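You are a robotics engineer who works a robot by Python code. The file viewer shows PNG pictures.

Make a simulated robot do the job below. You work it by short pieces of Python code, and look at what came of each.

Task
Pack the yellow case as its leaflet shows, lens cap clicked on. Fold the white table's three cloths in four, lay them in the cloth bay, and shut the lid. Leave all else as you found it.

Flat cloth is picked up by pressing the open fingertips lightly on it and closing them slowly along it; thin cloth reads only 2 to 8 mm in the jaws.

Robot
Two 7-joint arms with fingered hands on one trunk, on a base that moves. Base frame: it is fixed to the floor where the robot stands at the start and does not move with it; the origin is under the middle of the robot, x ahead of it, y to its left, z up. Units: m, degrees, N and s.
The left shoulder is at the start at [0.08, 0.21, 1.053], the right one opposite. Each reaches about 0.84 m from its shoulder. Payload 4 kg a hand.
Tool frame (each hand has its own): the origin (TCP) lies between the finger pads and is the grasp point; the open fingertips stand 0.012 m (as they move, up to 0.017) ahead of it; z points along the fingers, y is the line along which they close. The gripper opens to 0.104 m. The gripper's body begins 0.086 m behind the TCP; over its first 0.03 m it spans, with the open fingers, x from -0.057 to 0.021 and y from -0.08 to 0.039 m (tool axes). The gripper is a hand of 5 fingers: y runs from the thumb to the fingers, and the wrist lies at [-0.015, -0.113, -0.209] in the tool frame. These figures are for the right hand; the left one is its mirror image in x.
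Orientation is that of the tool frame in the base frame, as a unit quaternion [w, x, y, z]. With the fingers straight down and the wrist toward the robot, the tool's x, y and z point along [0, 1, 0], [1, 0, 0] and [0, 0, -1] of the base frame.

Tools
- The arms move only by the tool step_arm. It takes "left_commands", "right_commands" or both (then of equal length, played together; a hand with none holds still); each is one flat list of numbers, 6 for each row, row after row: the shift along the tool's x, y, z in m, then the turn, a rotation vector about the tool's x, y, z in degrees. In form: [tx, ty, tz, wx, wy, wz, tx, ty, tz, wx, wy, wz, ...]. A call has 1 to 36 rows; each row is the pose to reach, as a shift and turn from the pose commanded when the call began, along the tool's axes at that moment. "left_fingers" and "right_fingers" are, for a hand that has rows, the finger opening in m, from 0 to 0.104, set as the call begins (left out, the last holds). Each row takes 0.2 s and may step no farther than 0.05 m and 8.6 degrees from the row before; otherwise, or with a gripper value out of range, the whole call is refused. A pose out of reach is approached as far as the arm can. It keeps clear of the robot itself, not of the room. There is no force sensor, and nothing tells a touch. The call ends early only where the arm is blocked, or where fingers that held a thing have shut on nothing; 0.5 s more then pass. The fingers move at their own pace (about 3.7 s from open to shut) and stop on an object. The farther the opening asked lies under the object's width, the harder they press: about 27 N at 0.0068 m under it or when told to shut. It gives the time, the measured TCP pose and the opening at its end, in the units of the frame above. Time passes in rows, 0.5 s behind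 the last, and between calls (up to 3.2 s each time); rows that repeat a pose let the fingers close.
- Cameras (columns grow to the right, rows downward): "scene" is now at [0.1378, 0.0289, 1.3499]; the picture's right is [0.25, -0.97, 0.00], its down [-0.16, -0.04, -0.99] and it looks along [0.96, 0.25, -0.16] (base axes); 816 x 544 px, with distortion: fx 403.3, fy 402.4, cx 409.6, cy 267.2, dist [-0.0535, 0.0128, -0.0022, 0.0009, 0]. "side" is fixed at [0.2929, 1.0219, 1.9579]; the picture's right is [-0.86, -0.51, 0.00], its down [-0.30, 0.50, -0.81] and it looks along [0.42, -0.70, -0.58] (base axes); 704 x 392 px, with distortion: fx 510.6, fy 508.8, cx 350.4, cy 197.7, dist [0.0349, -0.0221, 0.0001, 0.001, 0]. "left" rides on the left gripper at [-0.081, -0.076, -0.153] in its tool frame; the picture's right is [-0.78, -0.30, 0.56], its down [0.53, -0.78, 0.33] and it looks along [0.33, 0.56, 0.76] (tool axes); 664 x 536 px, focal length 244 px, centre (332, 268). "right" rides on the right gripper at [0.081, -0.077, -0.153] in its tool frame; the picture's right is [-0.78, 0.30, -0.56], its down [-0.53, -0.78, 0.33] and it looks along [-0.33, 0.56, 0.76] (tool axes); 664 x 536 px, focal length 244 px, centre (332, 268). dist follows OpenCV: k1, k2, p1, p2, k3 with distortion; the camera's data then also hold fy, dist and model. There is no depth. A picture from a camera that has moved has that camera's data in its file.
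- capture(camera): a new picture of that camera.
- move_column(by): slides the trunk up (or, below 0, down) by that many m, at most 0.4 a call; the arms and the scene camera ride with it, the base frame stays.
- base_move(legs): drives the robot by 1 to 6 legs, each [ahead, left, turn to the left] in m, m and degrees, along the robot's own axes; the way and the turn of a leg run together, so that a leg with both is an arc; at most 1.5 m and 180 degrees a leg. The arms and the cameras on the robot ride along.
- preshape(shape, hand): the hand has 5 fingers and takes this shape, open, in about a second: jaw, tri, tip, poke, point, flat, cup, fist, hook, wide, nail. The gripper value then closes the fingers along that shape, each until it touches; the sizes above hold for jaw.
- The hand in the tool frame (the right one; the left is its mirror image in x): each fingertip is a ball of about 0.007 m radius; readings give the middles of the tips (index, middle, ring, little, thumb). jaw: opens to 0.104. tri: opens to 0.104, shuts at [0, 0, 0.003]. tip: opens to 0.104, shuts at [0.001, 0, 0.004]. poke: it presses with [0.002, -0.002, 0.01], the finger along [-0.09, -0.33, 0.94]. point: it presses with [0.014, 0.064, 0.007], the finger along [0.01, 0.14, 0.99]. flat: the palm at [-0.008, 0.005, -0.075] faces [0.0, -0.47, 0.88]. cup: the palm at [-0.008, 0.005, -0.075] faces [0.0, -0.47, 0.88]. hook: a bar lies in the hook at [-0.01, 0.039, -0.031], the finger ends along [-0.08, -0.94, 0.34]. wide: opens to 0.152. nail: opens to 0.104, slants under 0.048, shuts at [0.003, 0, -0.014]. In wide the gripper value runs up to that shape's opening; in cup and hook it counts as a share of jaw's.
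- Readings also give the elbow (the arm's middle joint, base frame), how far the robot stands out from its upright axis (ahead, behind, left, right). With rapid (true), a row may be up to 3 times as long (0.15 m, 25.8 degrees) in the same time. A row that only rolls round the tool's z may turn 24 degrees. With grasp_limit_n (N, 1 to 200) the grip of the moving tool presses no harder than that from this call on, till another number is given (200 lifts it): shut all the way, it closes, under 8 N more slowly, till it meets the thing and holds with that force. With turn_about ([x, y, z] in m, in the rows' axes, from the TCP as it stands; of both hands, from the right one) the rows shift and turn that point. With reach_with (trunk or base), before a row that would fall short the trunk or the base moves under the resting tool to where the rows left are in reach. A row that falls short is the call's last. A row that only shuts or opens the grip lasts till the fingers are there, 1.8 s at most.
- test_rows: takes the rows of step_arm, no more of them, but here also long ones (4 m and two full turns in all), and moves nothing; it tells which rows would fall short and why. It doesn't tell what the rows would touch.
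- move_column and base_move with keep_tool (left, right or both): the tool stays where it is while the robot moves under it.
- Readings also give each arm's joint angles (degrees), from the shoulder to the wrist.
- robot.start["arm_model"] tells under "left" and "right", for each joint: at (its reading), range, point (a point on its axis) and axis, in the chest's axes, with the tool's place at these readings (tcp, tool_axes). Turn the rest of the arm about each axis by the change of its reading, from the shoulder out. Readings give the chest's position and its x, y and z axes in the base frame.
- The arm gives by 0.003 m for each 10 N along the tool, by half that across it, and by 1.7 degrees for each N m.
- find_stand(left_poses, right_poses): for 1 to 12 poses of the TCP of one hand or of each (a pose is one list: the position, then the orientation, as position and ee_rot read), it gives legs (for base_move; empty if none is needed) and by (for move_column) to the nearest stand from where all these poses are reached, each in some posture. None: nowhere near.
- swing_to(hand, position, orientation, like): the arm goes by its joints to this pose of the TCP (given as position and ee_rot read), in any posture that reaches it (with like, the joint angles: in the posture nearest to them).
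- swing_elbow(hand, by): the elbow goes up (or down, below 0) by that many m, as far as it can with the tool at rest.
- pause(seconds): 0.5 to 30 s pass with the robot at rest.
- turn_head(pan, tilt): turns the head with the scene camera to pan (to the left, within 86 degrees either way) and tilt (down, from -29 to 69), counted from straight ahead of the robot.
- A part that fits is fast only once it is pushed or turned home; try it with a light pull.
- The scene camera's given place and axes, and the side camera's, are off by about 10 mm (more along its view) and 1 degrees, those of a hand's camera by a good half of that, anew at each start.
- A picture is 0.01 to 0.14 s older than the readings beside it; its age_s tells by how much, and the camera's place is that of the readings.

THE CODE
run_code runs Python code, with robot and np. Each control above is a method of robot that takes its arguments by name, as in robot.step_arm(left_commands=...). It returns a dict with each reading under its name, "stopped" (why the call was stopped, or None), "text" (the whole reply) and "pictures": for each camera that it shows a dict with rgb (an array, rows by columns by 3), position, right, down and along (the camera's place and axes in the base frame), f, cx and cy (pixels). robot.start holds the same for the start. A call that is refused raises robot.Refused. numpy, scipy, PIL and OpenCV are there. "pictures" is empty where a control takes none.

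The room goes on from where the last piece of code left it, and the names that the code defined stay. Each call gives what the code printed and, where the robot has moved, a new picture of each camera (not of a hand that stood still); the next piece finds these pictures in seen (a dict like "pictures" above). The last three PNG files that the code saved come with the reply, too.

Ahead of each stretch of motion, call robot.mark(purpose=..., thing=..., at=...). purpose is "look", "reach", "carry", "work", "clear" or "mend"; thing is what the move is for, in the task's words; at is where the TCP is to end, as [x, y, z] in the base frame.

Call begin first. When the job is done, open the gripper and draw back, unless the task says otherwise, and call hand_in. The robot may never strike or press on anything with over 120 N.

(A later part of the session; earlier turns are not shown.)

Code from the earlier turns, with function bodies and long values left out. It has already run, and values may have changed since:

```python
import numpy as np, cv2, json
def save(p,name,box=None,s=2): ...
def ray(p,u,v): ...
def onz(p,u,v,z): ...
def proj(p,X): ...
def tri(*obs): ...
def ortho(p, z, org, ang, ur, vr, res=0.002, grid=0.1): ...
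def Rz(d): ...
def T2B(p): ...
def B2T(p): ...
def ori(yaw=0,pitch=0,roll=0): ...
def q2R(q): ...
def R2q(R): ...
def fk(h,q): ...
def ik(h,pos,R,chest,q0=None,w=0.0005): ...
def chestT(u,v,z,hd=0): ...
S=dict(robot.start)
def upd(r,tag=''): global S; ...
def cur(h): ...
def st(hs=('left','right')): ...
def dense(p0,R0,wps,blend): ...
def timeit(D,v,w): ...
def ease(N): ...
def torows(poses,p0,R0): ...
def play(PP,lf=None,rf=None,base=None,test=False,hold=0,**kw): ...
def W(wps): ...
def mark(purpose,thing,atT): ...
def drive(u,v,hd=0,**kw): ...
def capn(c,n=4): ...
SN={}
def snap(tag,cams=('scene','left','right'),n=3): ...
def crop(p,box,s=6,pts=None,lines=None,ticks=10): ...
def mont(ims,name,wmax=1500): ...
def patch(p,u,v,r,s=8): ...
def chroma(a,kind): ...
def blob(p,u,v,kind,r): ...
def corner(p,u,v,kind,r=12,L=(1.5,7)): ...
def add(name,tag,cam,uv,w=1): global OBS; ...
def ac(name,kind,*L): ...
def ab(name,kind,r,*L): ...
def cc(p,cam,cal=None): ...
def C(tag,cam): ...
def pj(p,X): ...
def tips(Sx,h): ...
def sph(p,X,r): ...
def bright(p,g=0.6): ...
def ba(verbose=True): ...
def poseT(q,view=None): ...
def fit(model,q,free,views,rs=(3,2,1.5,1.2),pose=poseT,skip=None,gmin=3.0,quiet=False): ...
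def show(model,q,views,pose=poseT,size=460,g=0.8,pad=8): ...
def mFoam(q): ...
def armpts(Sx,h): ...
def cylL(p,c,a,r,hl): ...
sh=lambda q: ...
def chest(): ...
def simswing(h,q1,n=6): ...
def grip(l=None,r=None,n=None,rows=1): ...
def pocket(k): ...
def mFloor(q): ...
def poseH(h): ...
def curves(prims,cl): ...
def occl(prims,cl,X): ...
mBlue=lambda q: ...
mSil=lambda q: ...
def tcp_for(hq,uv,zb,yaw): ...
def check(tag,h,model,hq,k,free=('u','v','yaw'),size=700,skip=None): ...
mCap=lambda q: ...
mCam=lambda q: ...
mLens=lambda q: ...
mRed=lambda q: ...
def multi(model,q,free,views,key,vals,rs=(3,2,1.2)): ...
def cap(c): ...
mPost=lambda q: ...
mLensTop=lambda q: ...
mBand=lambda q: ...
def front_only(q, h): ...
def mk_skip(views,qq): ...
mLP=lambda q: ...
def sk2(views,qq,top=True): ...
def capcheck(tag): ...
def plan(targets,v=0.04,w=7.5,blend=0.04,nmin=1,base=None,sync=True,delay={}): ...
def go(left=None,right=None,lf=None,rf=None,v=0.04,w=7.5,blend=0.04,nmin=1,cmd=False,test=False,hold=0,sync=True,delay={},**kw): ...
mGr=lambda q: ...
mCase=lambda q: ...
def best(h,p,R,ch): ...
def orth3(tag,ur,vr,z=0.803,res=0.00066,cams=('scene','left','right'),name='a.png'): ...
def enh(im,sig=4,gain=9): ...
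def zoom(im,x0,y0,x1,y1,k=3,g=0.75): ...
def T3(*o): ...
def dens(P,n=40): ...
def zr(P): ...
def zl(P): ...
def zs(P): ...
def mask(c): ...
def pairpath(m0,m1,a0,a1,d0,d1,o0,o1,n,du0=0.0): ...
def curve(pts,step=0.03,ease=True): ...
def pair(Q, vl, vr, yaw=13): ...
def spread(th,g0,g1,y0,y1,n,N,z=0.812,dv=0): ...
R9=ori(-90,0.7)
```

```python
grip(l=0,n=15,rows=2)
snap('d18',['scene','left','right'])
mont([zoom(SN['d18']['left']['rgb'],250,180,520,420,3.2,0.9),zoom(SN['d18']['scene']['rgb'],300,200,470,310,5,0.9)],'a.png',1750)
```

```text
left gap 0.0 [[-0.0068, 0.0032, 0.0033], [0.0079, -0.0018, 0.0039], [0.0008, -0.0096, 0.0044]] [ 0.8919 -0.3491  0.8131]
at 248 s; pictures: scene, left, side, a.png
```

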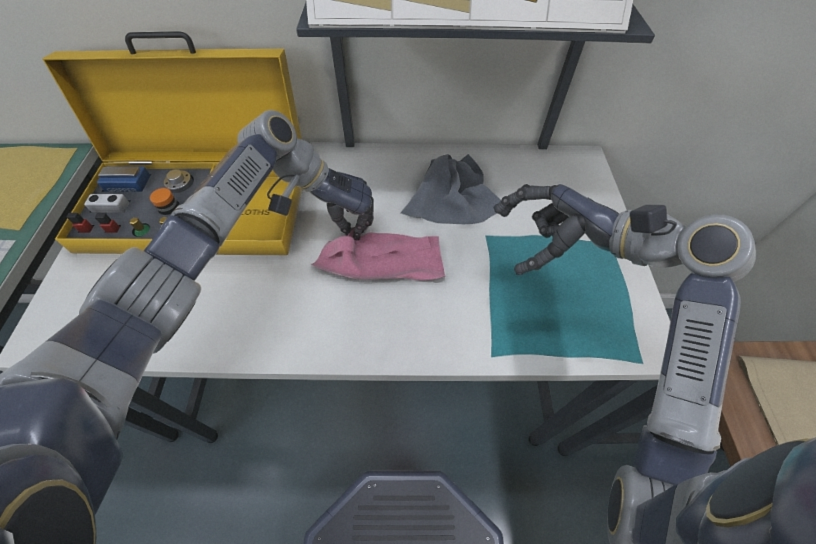

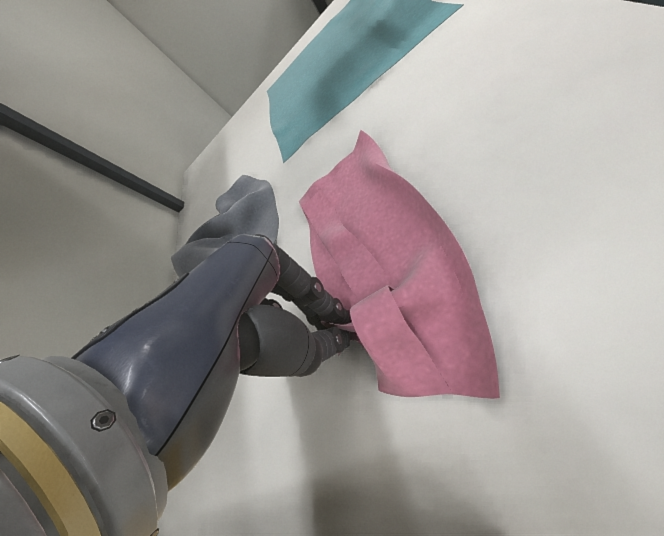

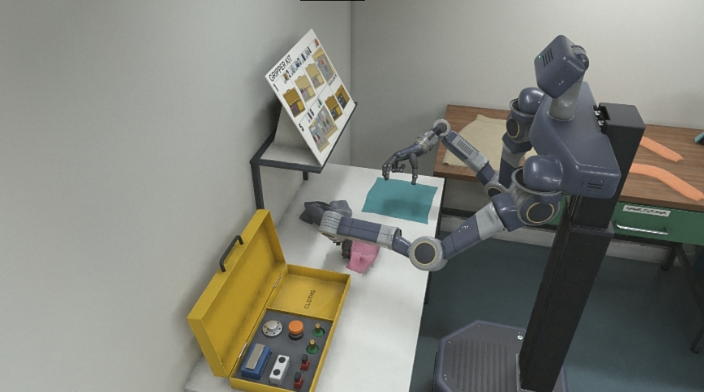

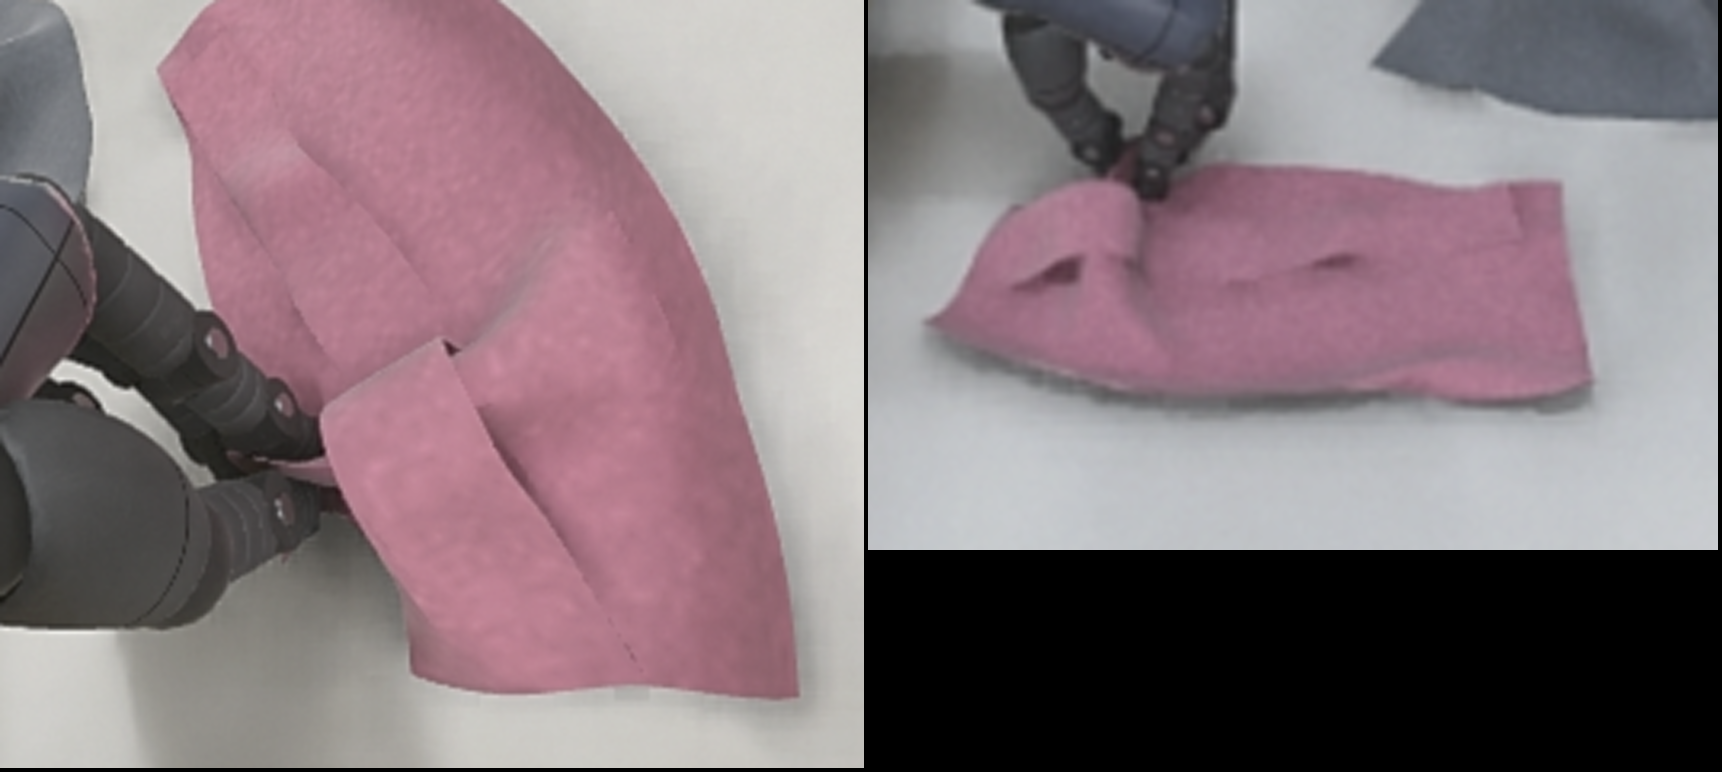

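```python
mark('mend','pink cloth',(0.78,-0.33,1.125))
go(left=[((0.885,-0.35,0.87),ori(-88,1),0.02),((0.82,-0.345,1.02),ori(-55,12)),((0.78,-0.33,1.125),ori(-10,25))],v=0.035,blend=0.03)
st(('left',))
```

```text
left off target by [-0.0002  0.0009 -0.0025]
t 251.6 base T [ 0.2952 -0.4448] 0.3 chest z 1.2025 head [-0.1, 56.0]
left [ 0.7798 -0.3291  1.1225] y [ 0.893 -0.156  0.423] z [ 0.415 -0.079 -0.906] gap 0.0 tri q [31.0, 56.6, -46.7, 127.6, 25.3, -99.9, 35.7] elb [ 0.575 -0.098  1.026]
at 252 s; pictures: scene, left, side
```

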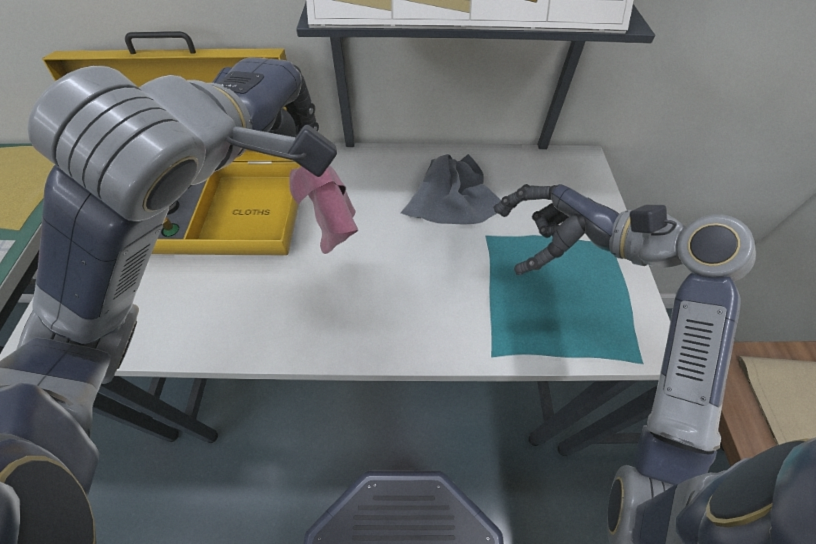

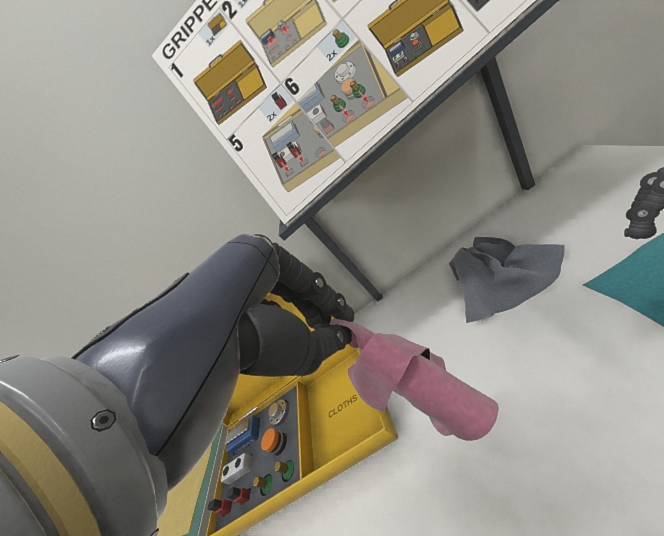

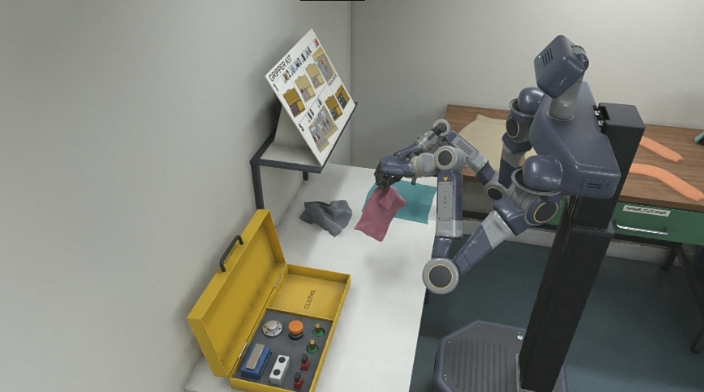

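```python
snap('d19',['scene','left','right','side'])
mont([zoom(SN['d19']['left']['rgb'],320,300,520,460,4.2),zoom(SN['d19']['right']['rgb'],60,70,260,290,4)],'a.png',1700)
mont([zoom(SN['d19']['scene']['rgb'],275,140,385,270,6),zoom(SN['d19']['side']['rgb'],340,160,430,260,8)],'b.png',1400)
```

```text
at 252 s; pictures: a.png, b.png
```

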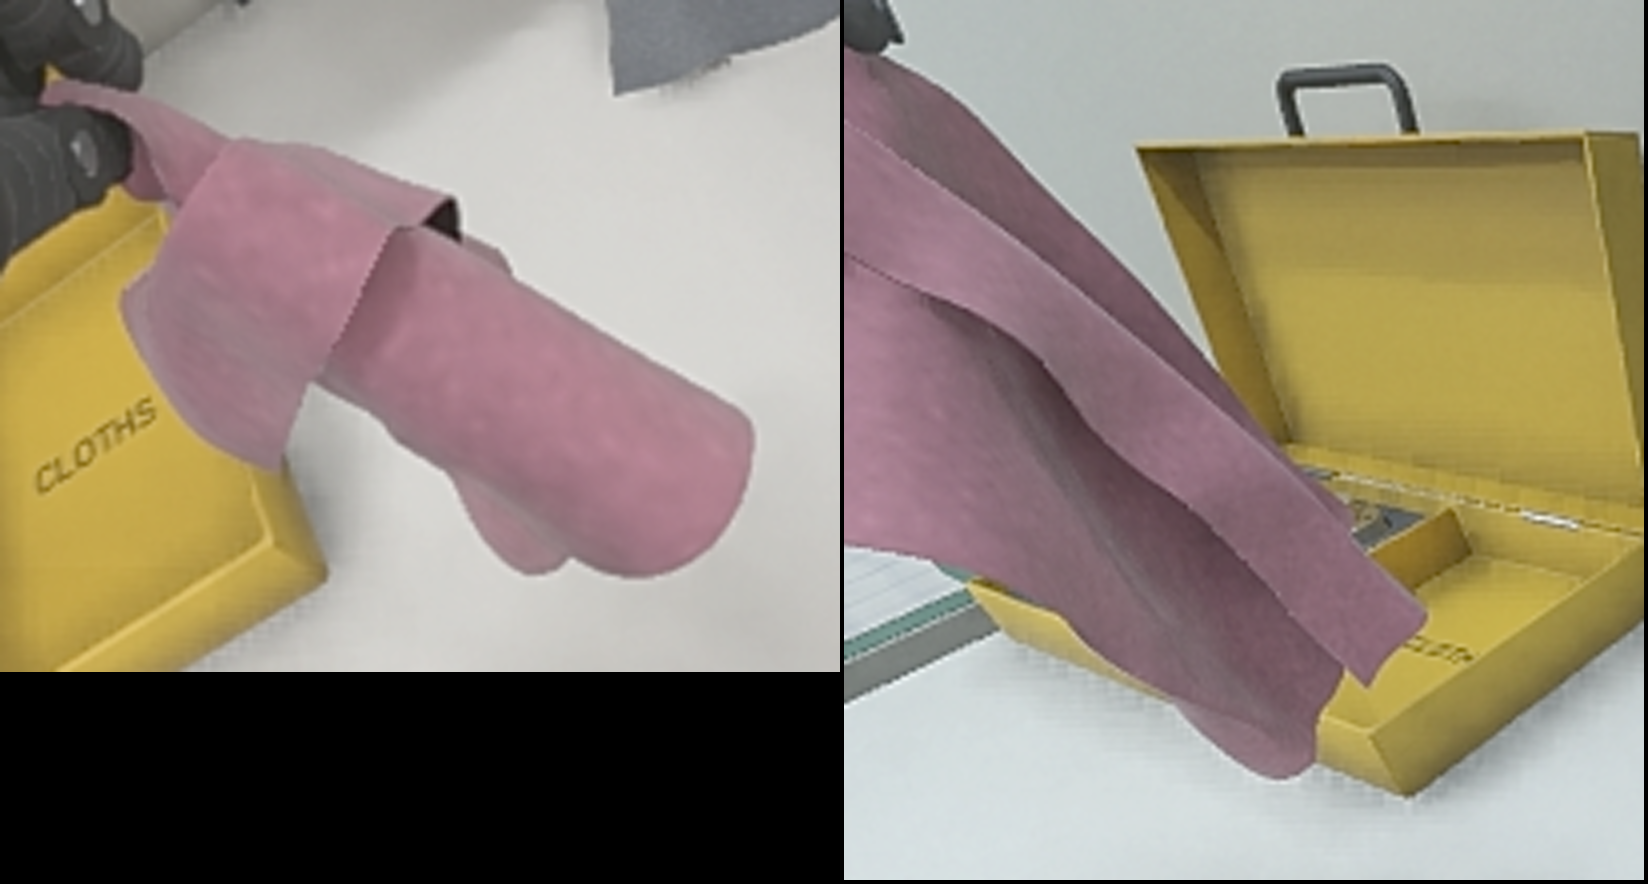

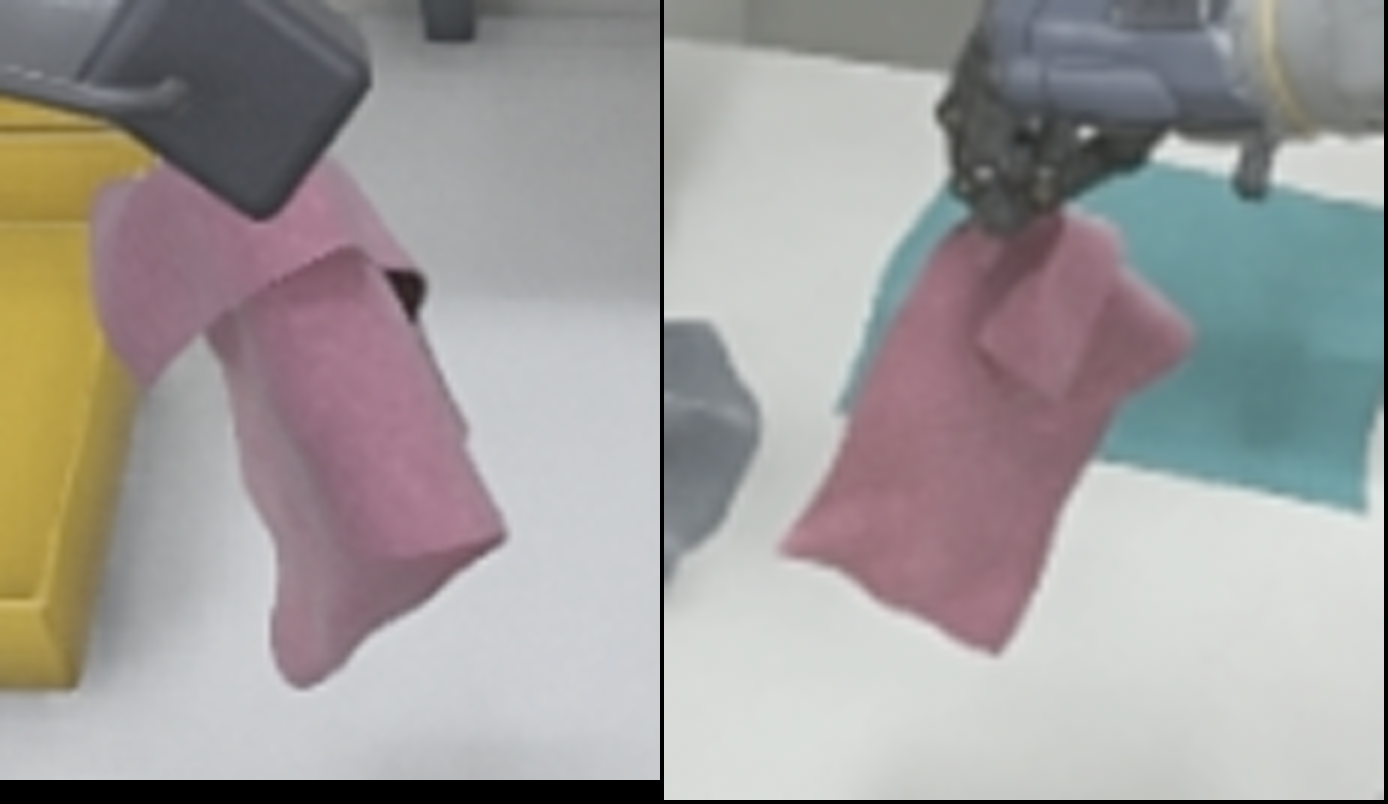

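```python
cl,cr,cs,cd=C('d19','left'),C('d19','right'),C('d19','scene'),C('d19','side')
print('NL',T3((cl,386,411.6),(cs,299,204.6),(cd,389.5,209.2)))
print('tube end',T3((cs,275+506/6-.4,140+537/6-.4),(cd,340+(1195-664)/8-.4,160+340/8-.4)))
print('bottom',T3((cs,275+303/6-.4,140+687/6-.4),(cd,340+(998-664)/8-.4,160+655/8-.4),(cr,60+(1285-844)/4,70+777/4),(cl,320+535/4.2,300+575/4.2)))
def epi(c0,p0,others,rng=(0.1,0.6)):
    o,d=ray(c0,*p0); ts=np.linspace(*rng,11); P=o+np.outer(ts,d)
    for t,X in zip(ts,P): print(round(t,3),B2T(X).round(3),[pj(c,X)[0].round(0).tolist() for c in others])
epi(cr,(60+(1370-844)/4,70+687/4),[cl,cs,cd],(0.30,0.46))
epi(cr,(60+(1428-844)/4,70+620/4),[cl,cs,cd],(0.30,0.46))
mont([zoom(SN['d19']['right']['rgb'],0,40,240,290,4)],'a.png',1700)
```

```text
NL (array([ 0.7477, -0.3153,  1.0466]), [0.0001, 0.0012, 0.0011])
tube end (array([ 0.7126, -0.3892,  1.0327]), [0.0052, 0.0052])
bottom (array([ 0.7698, -0.3224,  0.9096]), [0.0006, 0.0013, 0.0026, 0.0023])
0.3 [ 0.77  -0.425  0.977] [[513.0, 356.0], [389.0, 226.0], [388.0, 206.0]]
0.316 [ 0.775 -0.412  0.97 ] [[498.0, 362.0], [381.0, 226.0], [385.0, 210.0]]
0.332 [ 0.781 -0.399  0.963] [[485.0, 368.0], [372.0, 227.0], [383.0, 214.0]]
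0.348 [ 0.787 -0.386  0.955] [[472.0, 374.0], [364.0, 227.0], [380.0, 218.0]]
0.364 [ 0.793 -0.373  0.948] [[461.0, 379.0], [356.0, 227.0], [377.0, 222.0]]
0.38 [ 0.798 -0.36   0.941] [[450.0, 383.0], [348.0, 227.0], [375.0, 226.0]]
0.396 [ 0.804 -0.347  0.933] [[441.0, 387.0], [341.0, 227.0], [372.0, 230.0]]
0.412 [ 0.81  -0.334  0.926] [[432.0, 391.0], [333.0, 227.0], [370.0, 234.0]]
0.428 [ 0.816 -0.321  0.919] [[423.0, 395.0], [326.0, 227.0], [367.0, 238.0]]
0.444 [ 0.821 -0.308  0.911] [[416.0, 399.0], [320.0, 227.0], [364.0, 242.0]]
0.46 [ 0.827 -0.295  0.904] [[408.0, 402.0], [313.0, 227.0], [361.0, 246.0]]
0.3 [ 0.79  -0.43   0.987] [[497.0, 332.0], [393.0, 211.0], [382.0, 202.0]]
0.316 [ 0.797 -0.417  0.98 ] [[483.0, 338.0], [384.0, 211.0], [379.0, 205.0]]
0.332 [ 0.804 -0.404  0.973] [[470.0, 344.0], [376.0, 210.0], [376.0, 209.0]]
0.348 [ 0.811 -0.391  0.966] [[459.0, 349.0], [368.0, 210.0], [373.0, 213.0]]
0.364 [ 0.818 -0.379  0.96 ] [[448.0, 353.0], [360.0, 209.0], [370.0, 216.0]]
0.38 [ 0.824 -0.366  0.953] [[438.0, 358.0], [353.0, 209.0], [367.0, 220.0]]
0.396 [ 0.831 -0.353  0.946] [[429.0, 361.0], [345.0, 209.0], [364.0, 224.0]]
0.412 [ 0.838 -0.34   0.939] [[420.0, 365.0], [338.0, 208.0], [361.0, 228.0]]
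0.428 [ 0.845 -0.328  0.932] [[412.0, 369.0], [331.0, 208.0], [358.0, 232.0]]
0.444 [ 0.852 -0.315  0.926] [[405.0, 372.0], [325.0, 208.0], [355.0, 235.0]]
0.46 [ 0.859 -0.302  0.919] [[398.0, 375.0], [318.0, 207.0], [352.0, 239.0]]
at 252 s; pictures: a.png
```

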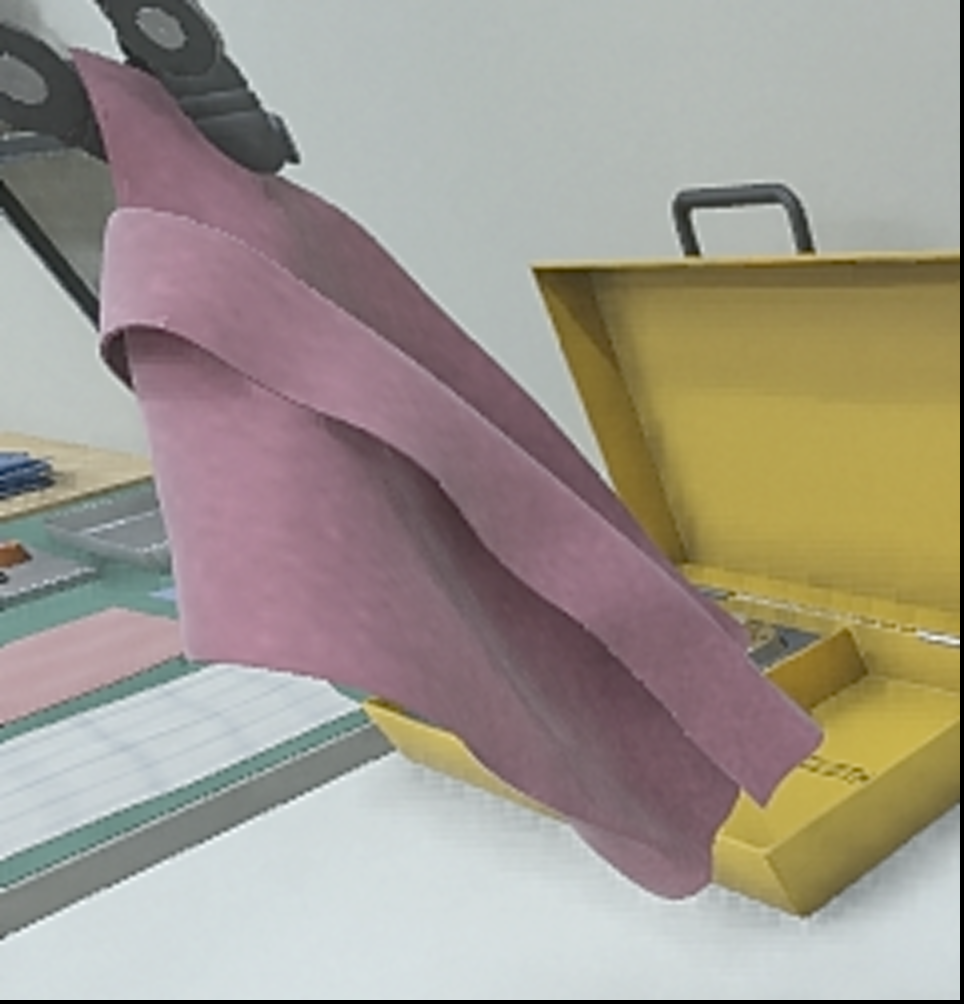

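```python
Rg=ori(0,0,75)
mark('mend','pink cloth',(0.808,-0.359,0.968))
go(right=[((0.808,-0.43,0.982),Rg),((0.808,-0.359,0.968),Rg,0.02)],rf=0.05,v=0.035,blend=0.02)
st(('right',)); snap('d20',['scene','left','right'])
mont([zoom(SN['d20']['left']['rgb'],350,260,590,480,3),zoom(SN['d20']['right']['rgb'],200,180,440,400,3)],'a.png',1700)
```

```text
t 255.1 base T [ 0.2952 -0.4448] 0.3 chest z 1.2027 head [-0.1, 56.0]
right [ 0.808  -0.3589  0.9674] y [ 1.  0. -0.] z [-0.     0.965 -0.26 ] gap 0.0492 tri q [22.5, 16.7, -47.0, 93.9, 56.5, -36.6, 37.5] elb [ 0.44  -0.698  0.911]
at 255 s; pictures: scene, right, side, a.png
```

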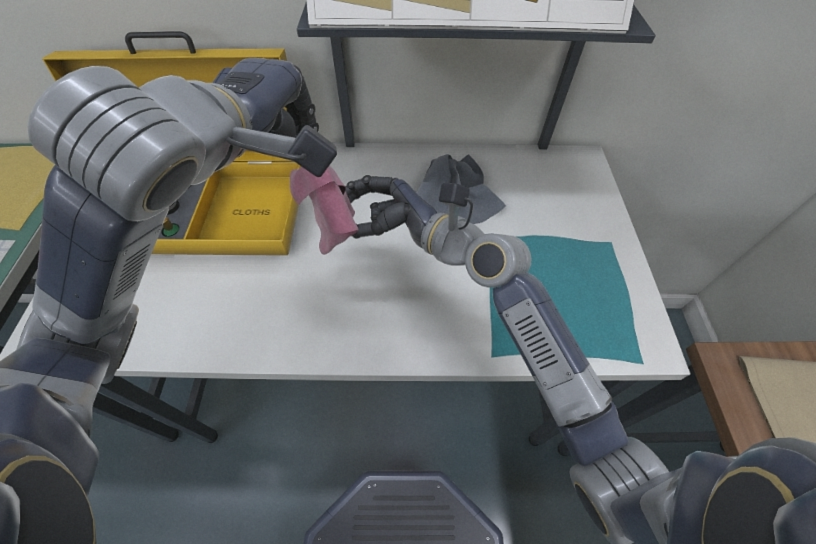

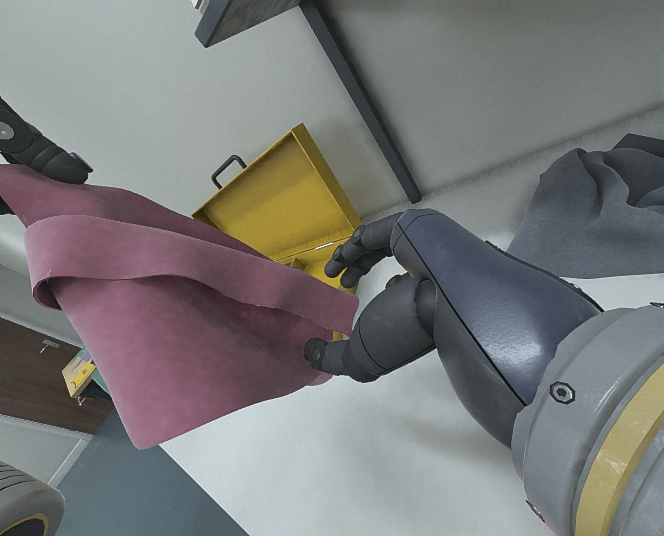

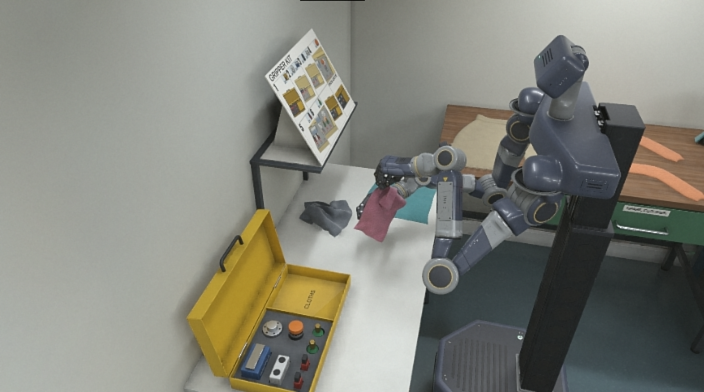

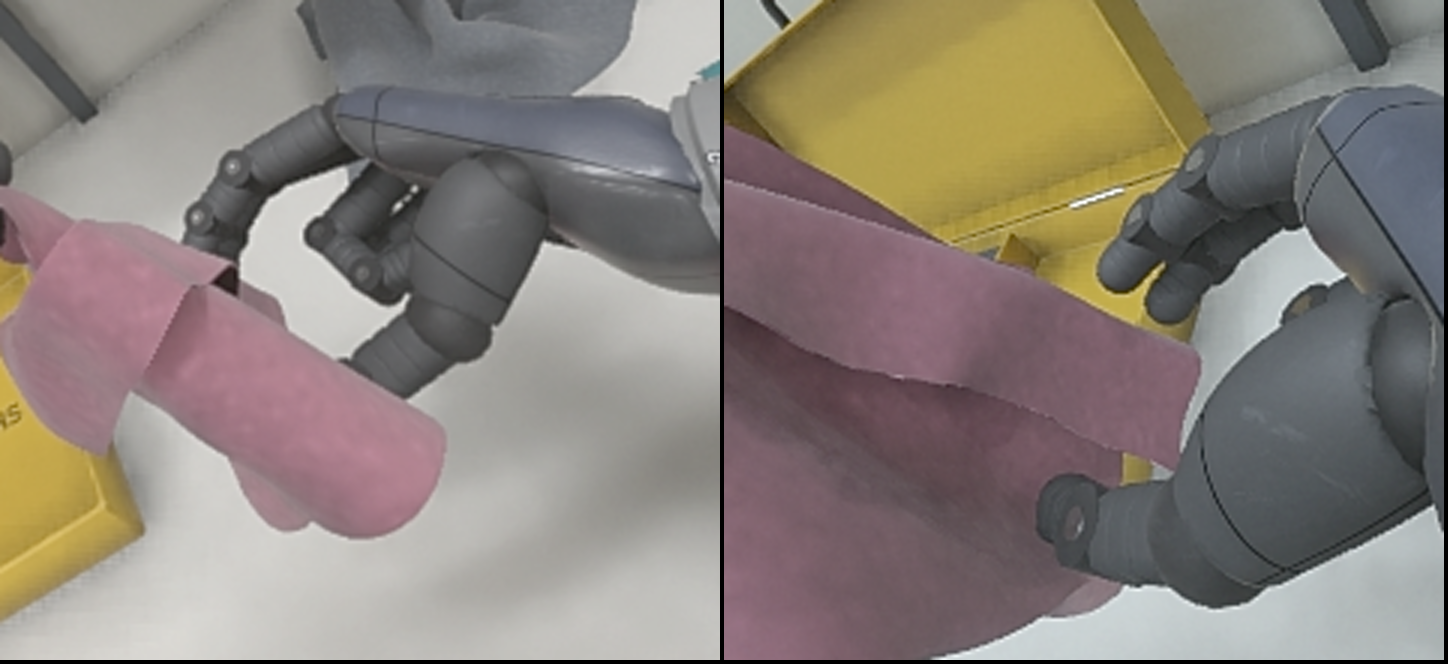

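```python
c2=C('d20','right')
A,e=T3((cr,205.2,224.7),(c2,358,298.7)); B,e2=T3((cr,191.2,241.4),(c2,350.7,335.4)); print(A,e,B,e2)
dz=float(np.clip((A[1]+B[1])/2+0.012-(-0.356),0,0.015)); print('deeper',dz)
r=upd(robot.step_arm(right_commands=[0,0,dz,0,0,0]*2,right_fingers=0.0,grasp_limit_n=15))
if S['right_finger_gap']>0.008: grip(r=0,rows=1)
snap('d21',['scene','left','right'])
mont([zoom(SN['d21']['left']['rgb'],350,260,590,480,3),zoom(SN['d21']['right']['rgb'],200,180,440,400,3)],'a.png',1700)
```

```text
[ 0.8207 -0.3706  0.9562] [0.0004, 0.0004] [ 0.797  -0.3613  0.9421] [0.0006, 0.0006]
deeper 0.0020499999999999963
at 259 s; pictures: scene, right, side, a.png
```

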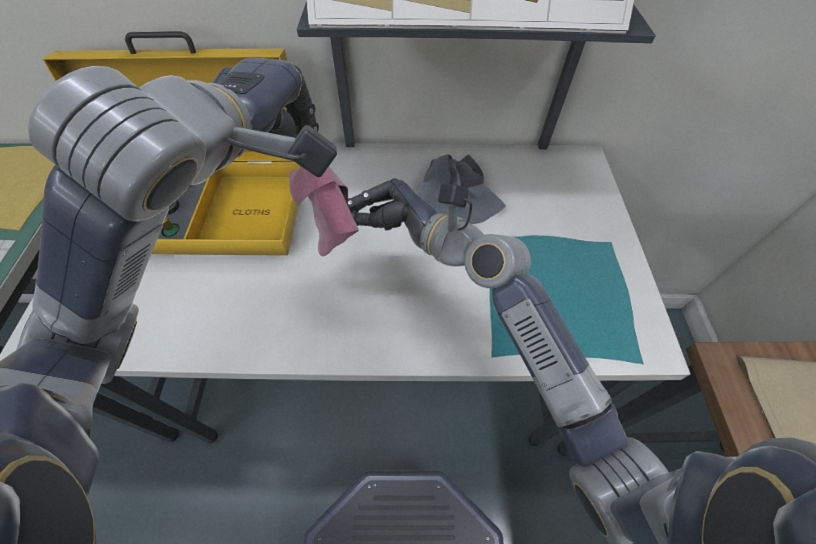

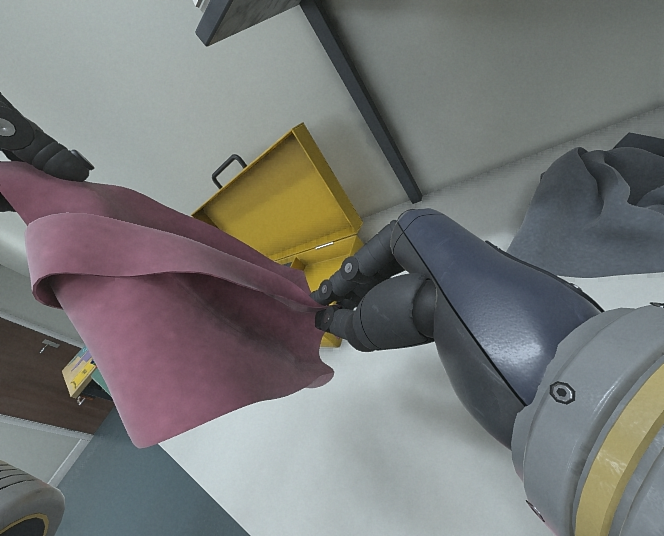

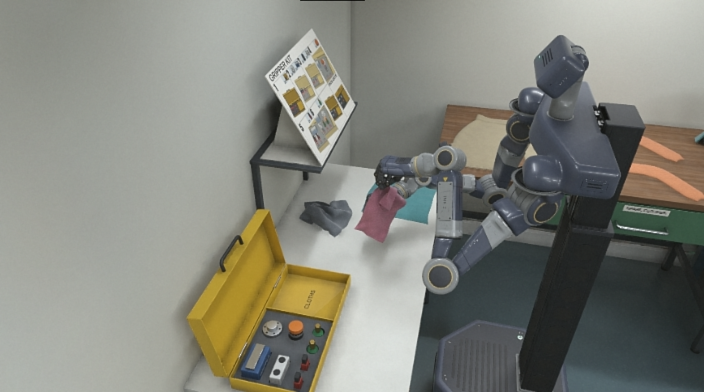

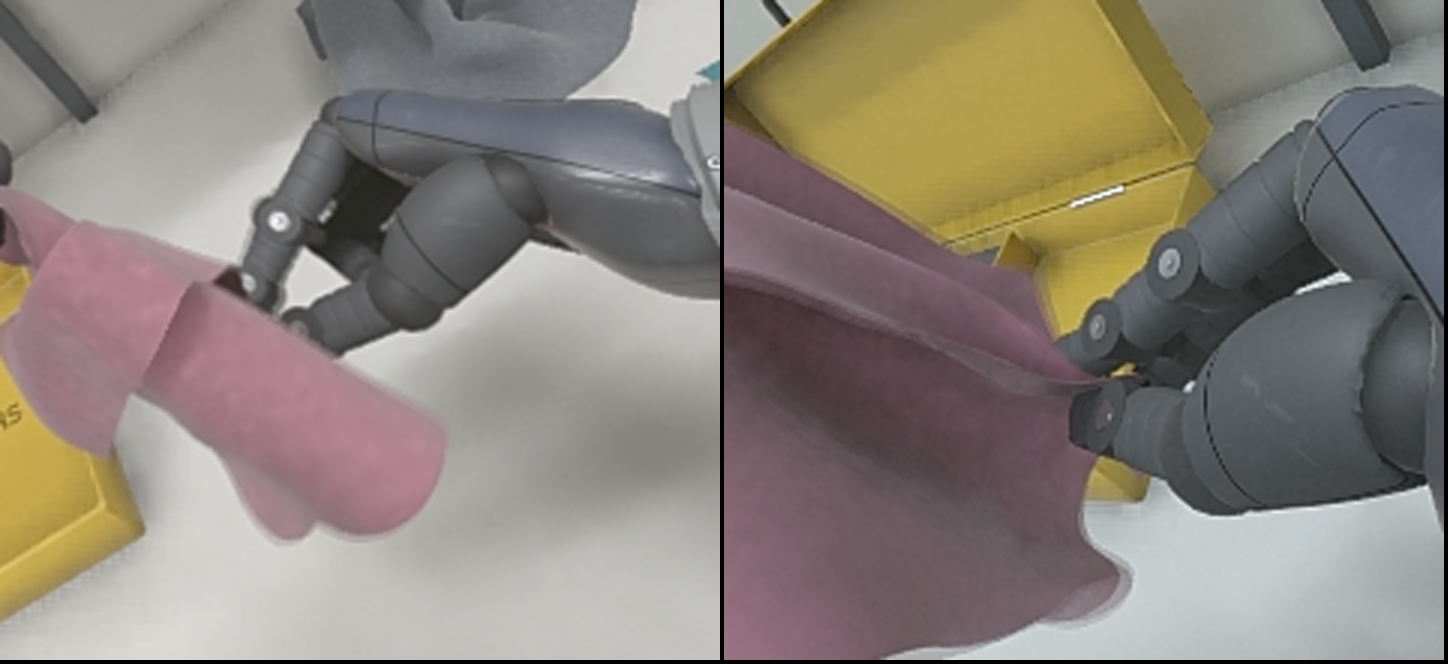

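```python
mark('mend','pink cloth',(0.78,-0.52,1.125))
go(right=[((0.80,-0.42,0.965),ori(0,0,68)),((0.785,-0.505,1.0),ori(4,6,45))],v=0.03,blend=0.03)
go(left=[((0.78,-0.33,1.122),ori(-10,25),0.001),((0.775,-0.28,1.08),ori(-10,18,-20)),((0.76,-0.27,0.98),ori(-10,10,-45))],
   right=[((0.785,-0.507,1.003),ori(4,7,43),0.001),((0.782,-0.52,1.06),ori(7,15,25)),((0.78,-0.52,1.125),ori(10,25,0))],lf=0.06,v=0.03,blend=0.01)
st()
```

```text
t 263.7 base T [ 0.2952 -0.4448] 0.3 chest z 1.203 head [-0.1, 56.0]
left [ 0.7593 -0.2695  0.9796] y [ 0.969 -0.173  0.176] z [-0.001 -0.716 -0.698] gap 0.0588 tri q [55.1, 20.9, -33.1, 105.9, 68.1, -86.5, 0.9] elb [ 0.418 -0.155  0.917]
right [ 0.7793 -0.5189  1.1258] y [0.893 0.155 0.423] z [ 0.418  0.067 -0.906] gap 0.0 tri q [23.5, 62.0, -51.7, 125.4, 20.8, -103.4, 44.7] elb [ 0.61  -0.773  1.051]
at 264 s; pictures: scene, right, left, side
```

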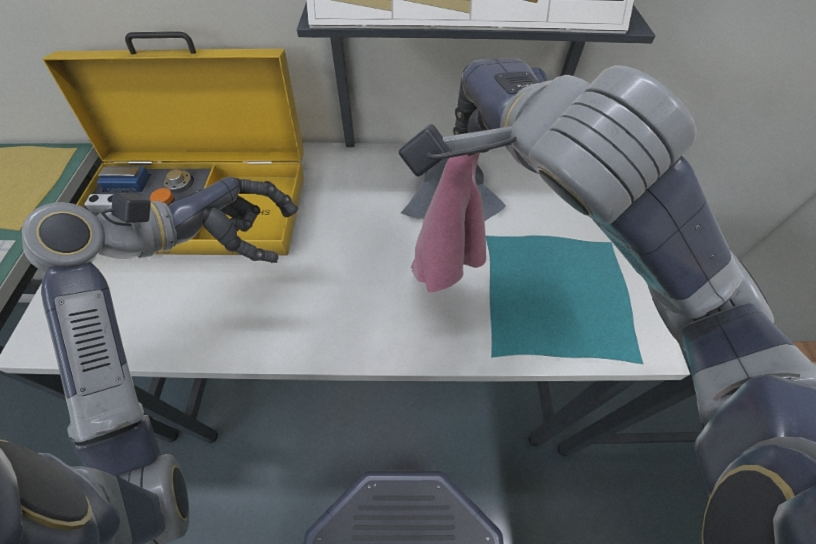

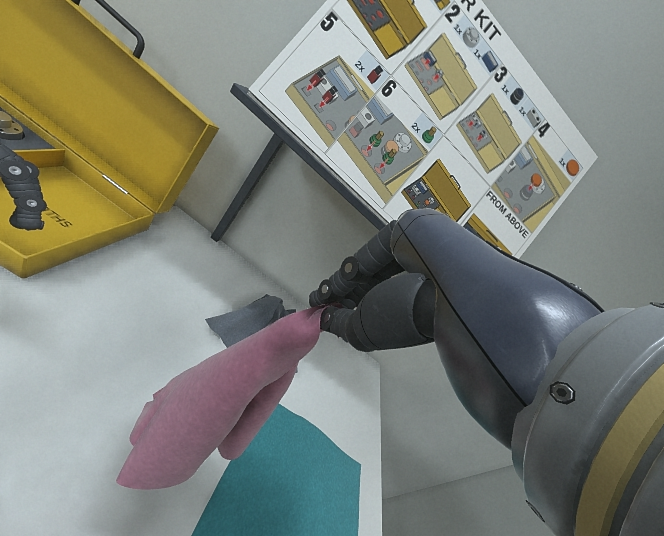

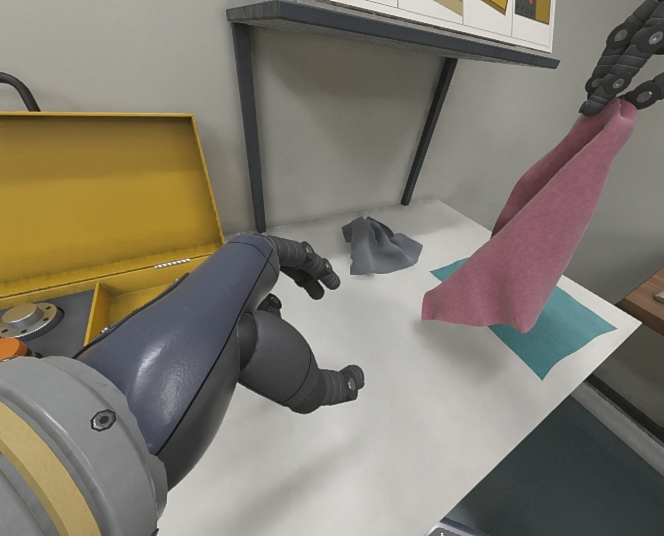

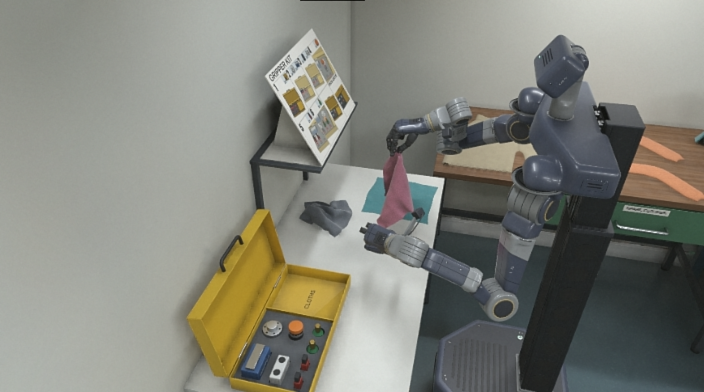

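```python
snap('d22',['scene','left','right','side'])
mont([zoom(SN['d22']['left']['rgb'],405,85,664,350,3.3),zoom(SN['d22']['right']['rgb'],105,290,345,500,3.5)],'a.png',1750)
mont([zoom(SN['d22']['scene']['rgb'],395,140,505,305,5.5),zoom(SN['d22']['side']['rgb'],360,140,440,240,9)],'b.png',1400)
```

```text
at 268 s; pictures: a.png, b.png
```

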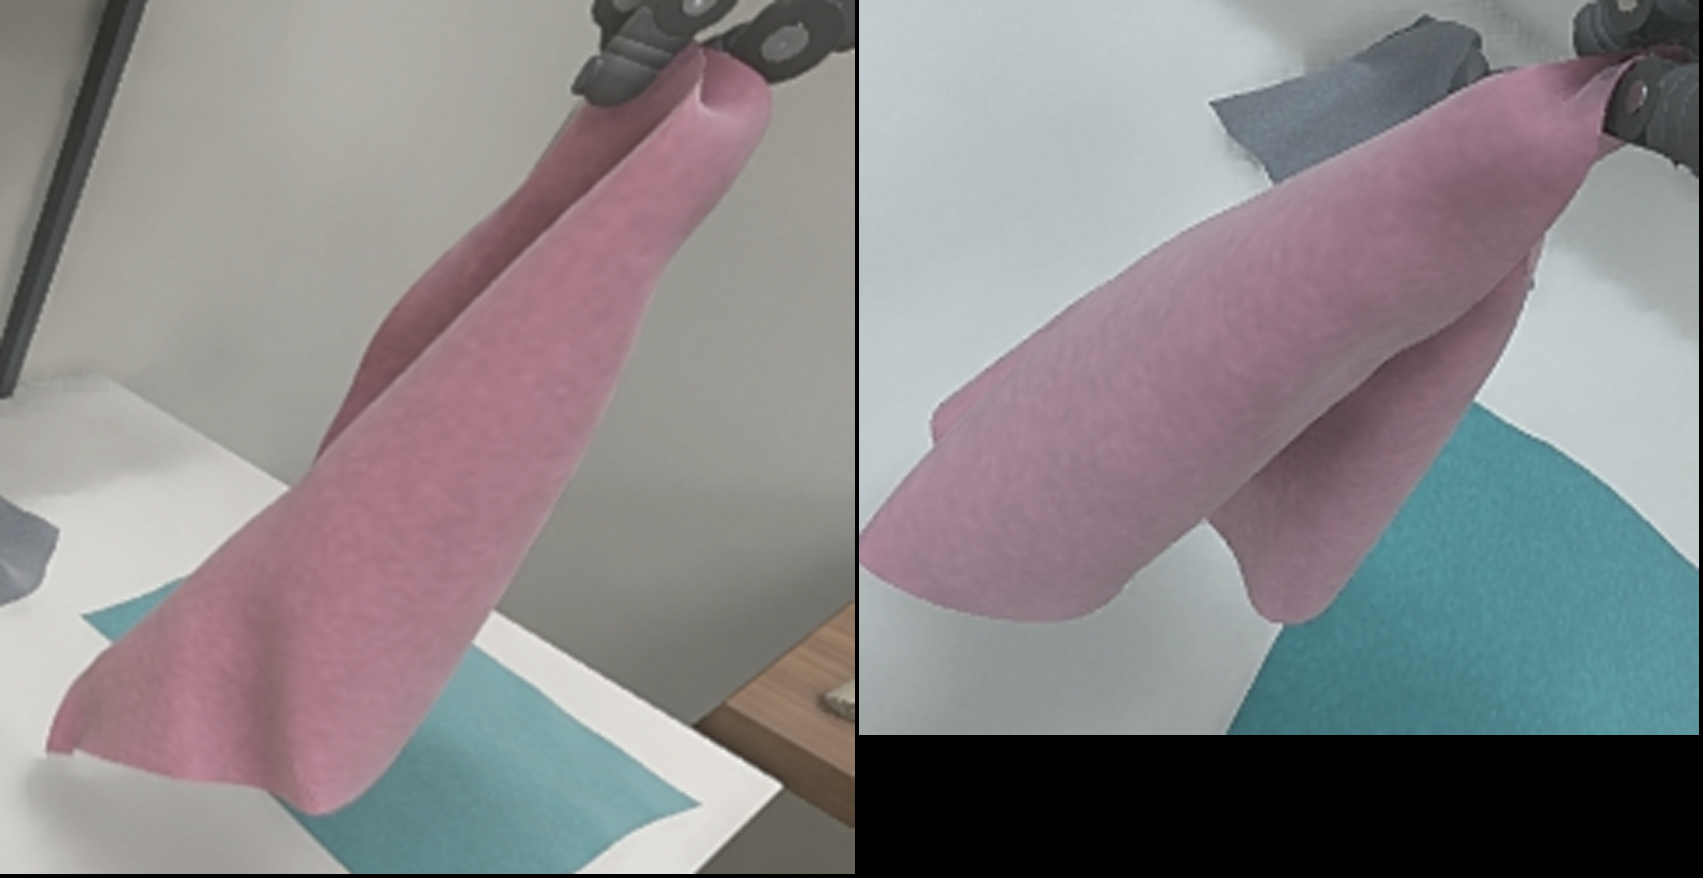

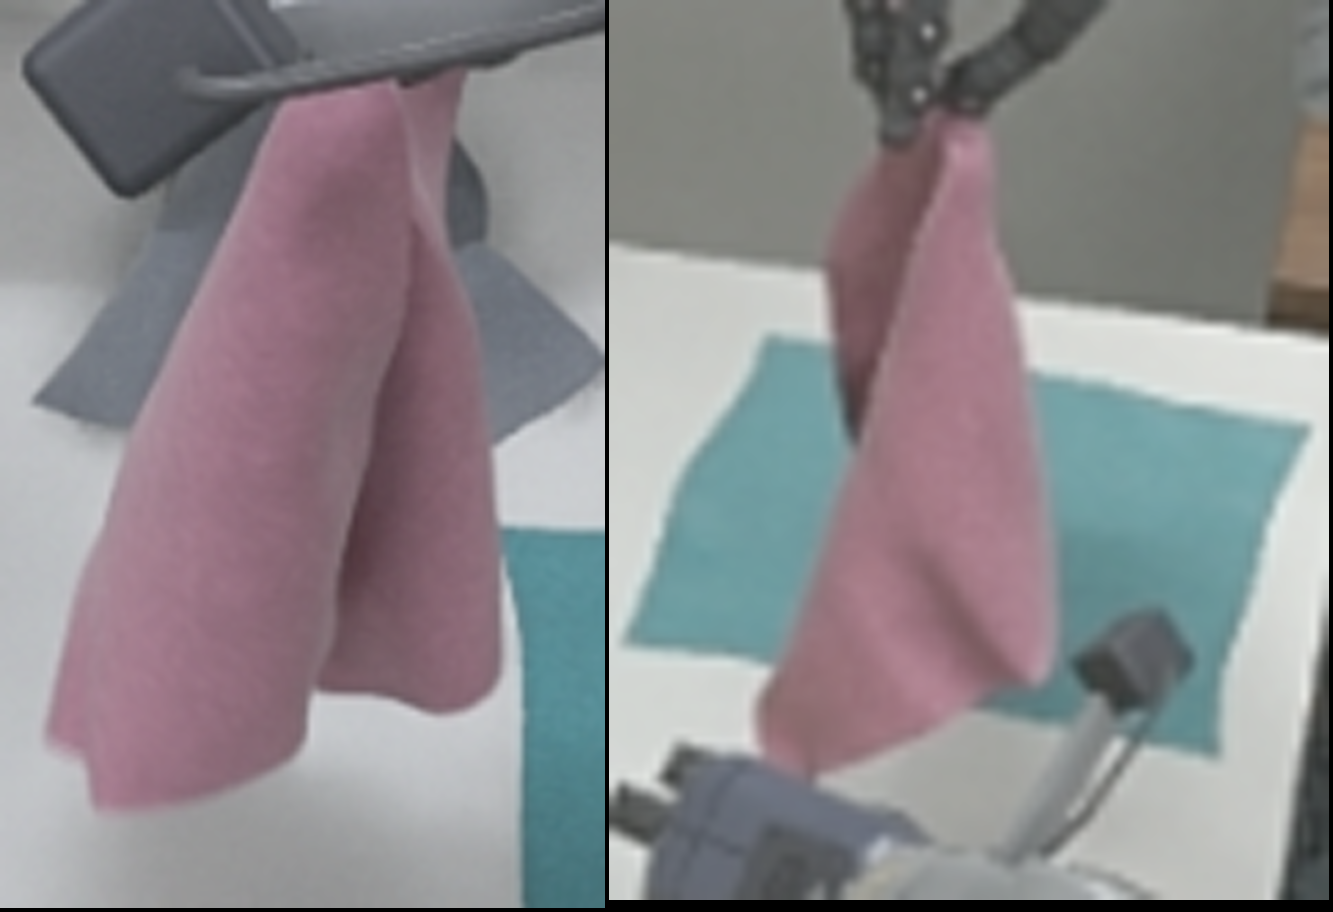

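```python
snap('d23',['scene','left','right','side'])
mont([zoom(SN['d23']['left']['rgb'],405,85,664,350,3.3),zoom(SN['d23']['right']['rgb'],105,290,345,500,3.5)],'a.png',1750)
mont([zoom(SN['d23']['scene']['rgb'],395,140,505,305,5.5),zoom(SN['d23']['side']['rgb'],360,140,440,240,9)],'b.png',1400)
cl,cr,cs,cd=C('d23','left'),C('d23','right'),C('d23','scene'),C('d23','side')
zL=lambda x,y:(cl,405+x/3.3-.35,85+y/3.3-.35); zR=lambda x,y:(cr,105+(x-859)/3.5-.35,290+y/3.5-.35); zS=lambda x,y:(cs,395+x/5.5-.4,140+y/5.5-.4); zD=lambda x,y:(cd,360+(x-609)/9-.45,140+y/9-.45)
print(T3(zL(52,752),zS(48,745),zR(935,430)))
print(T3(zL(315,813),zS(97,808),zR(860,555),zD(1040,683)))
print(T3(zS(305,745),zR(1100,612)))
print(T3(zS(450,713),zR(1295,622)))
```

```text
(array([ 0.7722, -0.4452,  0.8578]), [0.0204, 0.0061, 0.0146])
(array([ 0.7066, -0.4576,  0.9241]), [0.0015, 0.0032, 0.0013, 0.0011])
(array([ 0.715 , -0.5108,  0.9362]), [0.0005, 0.0005])
(array([ 0.7318, -0.5555,  0.9304]), [0.0044, 0.0044])
at 268 s; pictures: a.png, b.png
```

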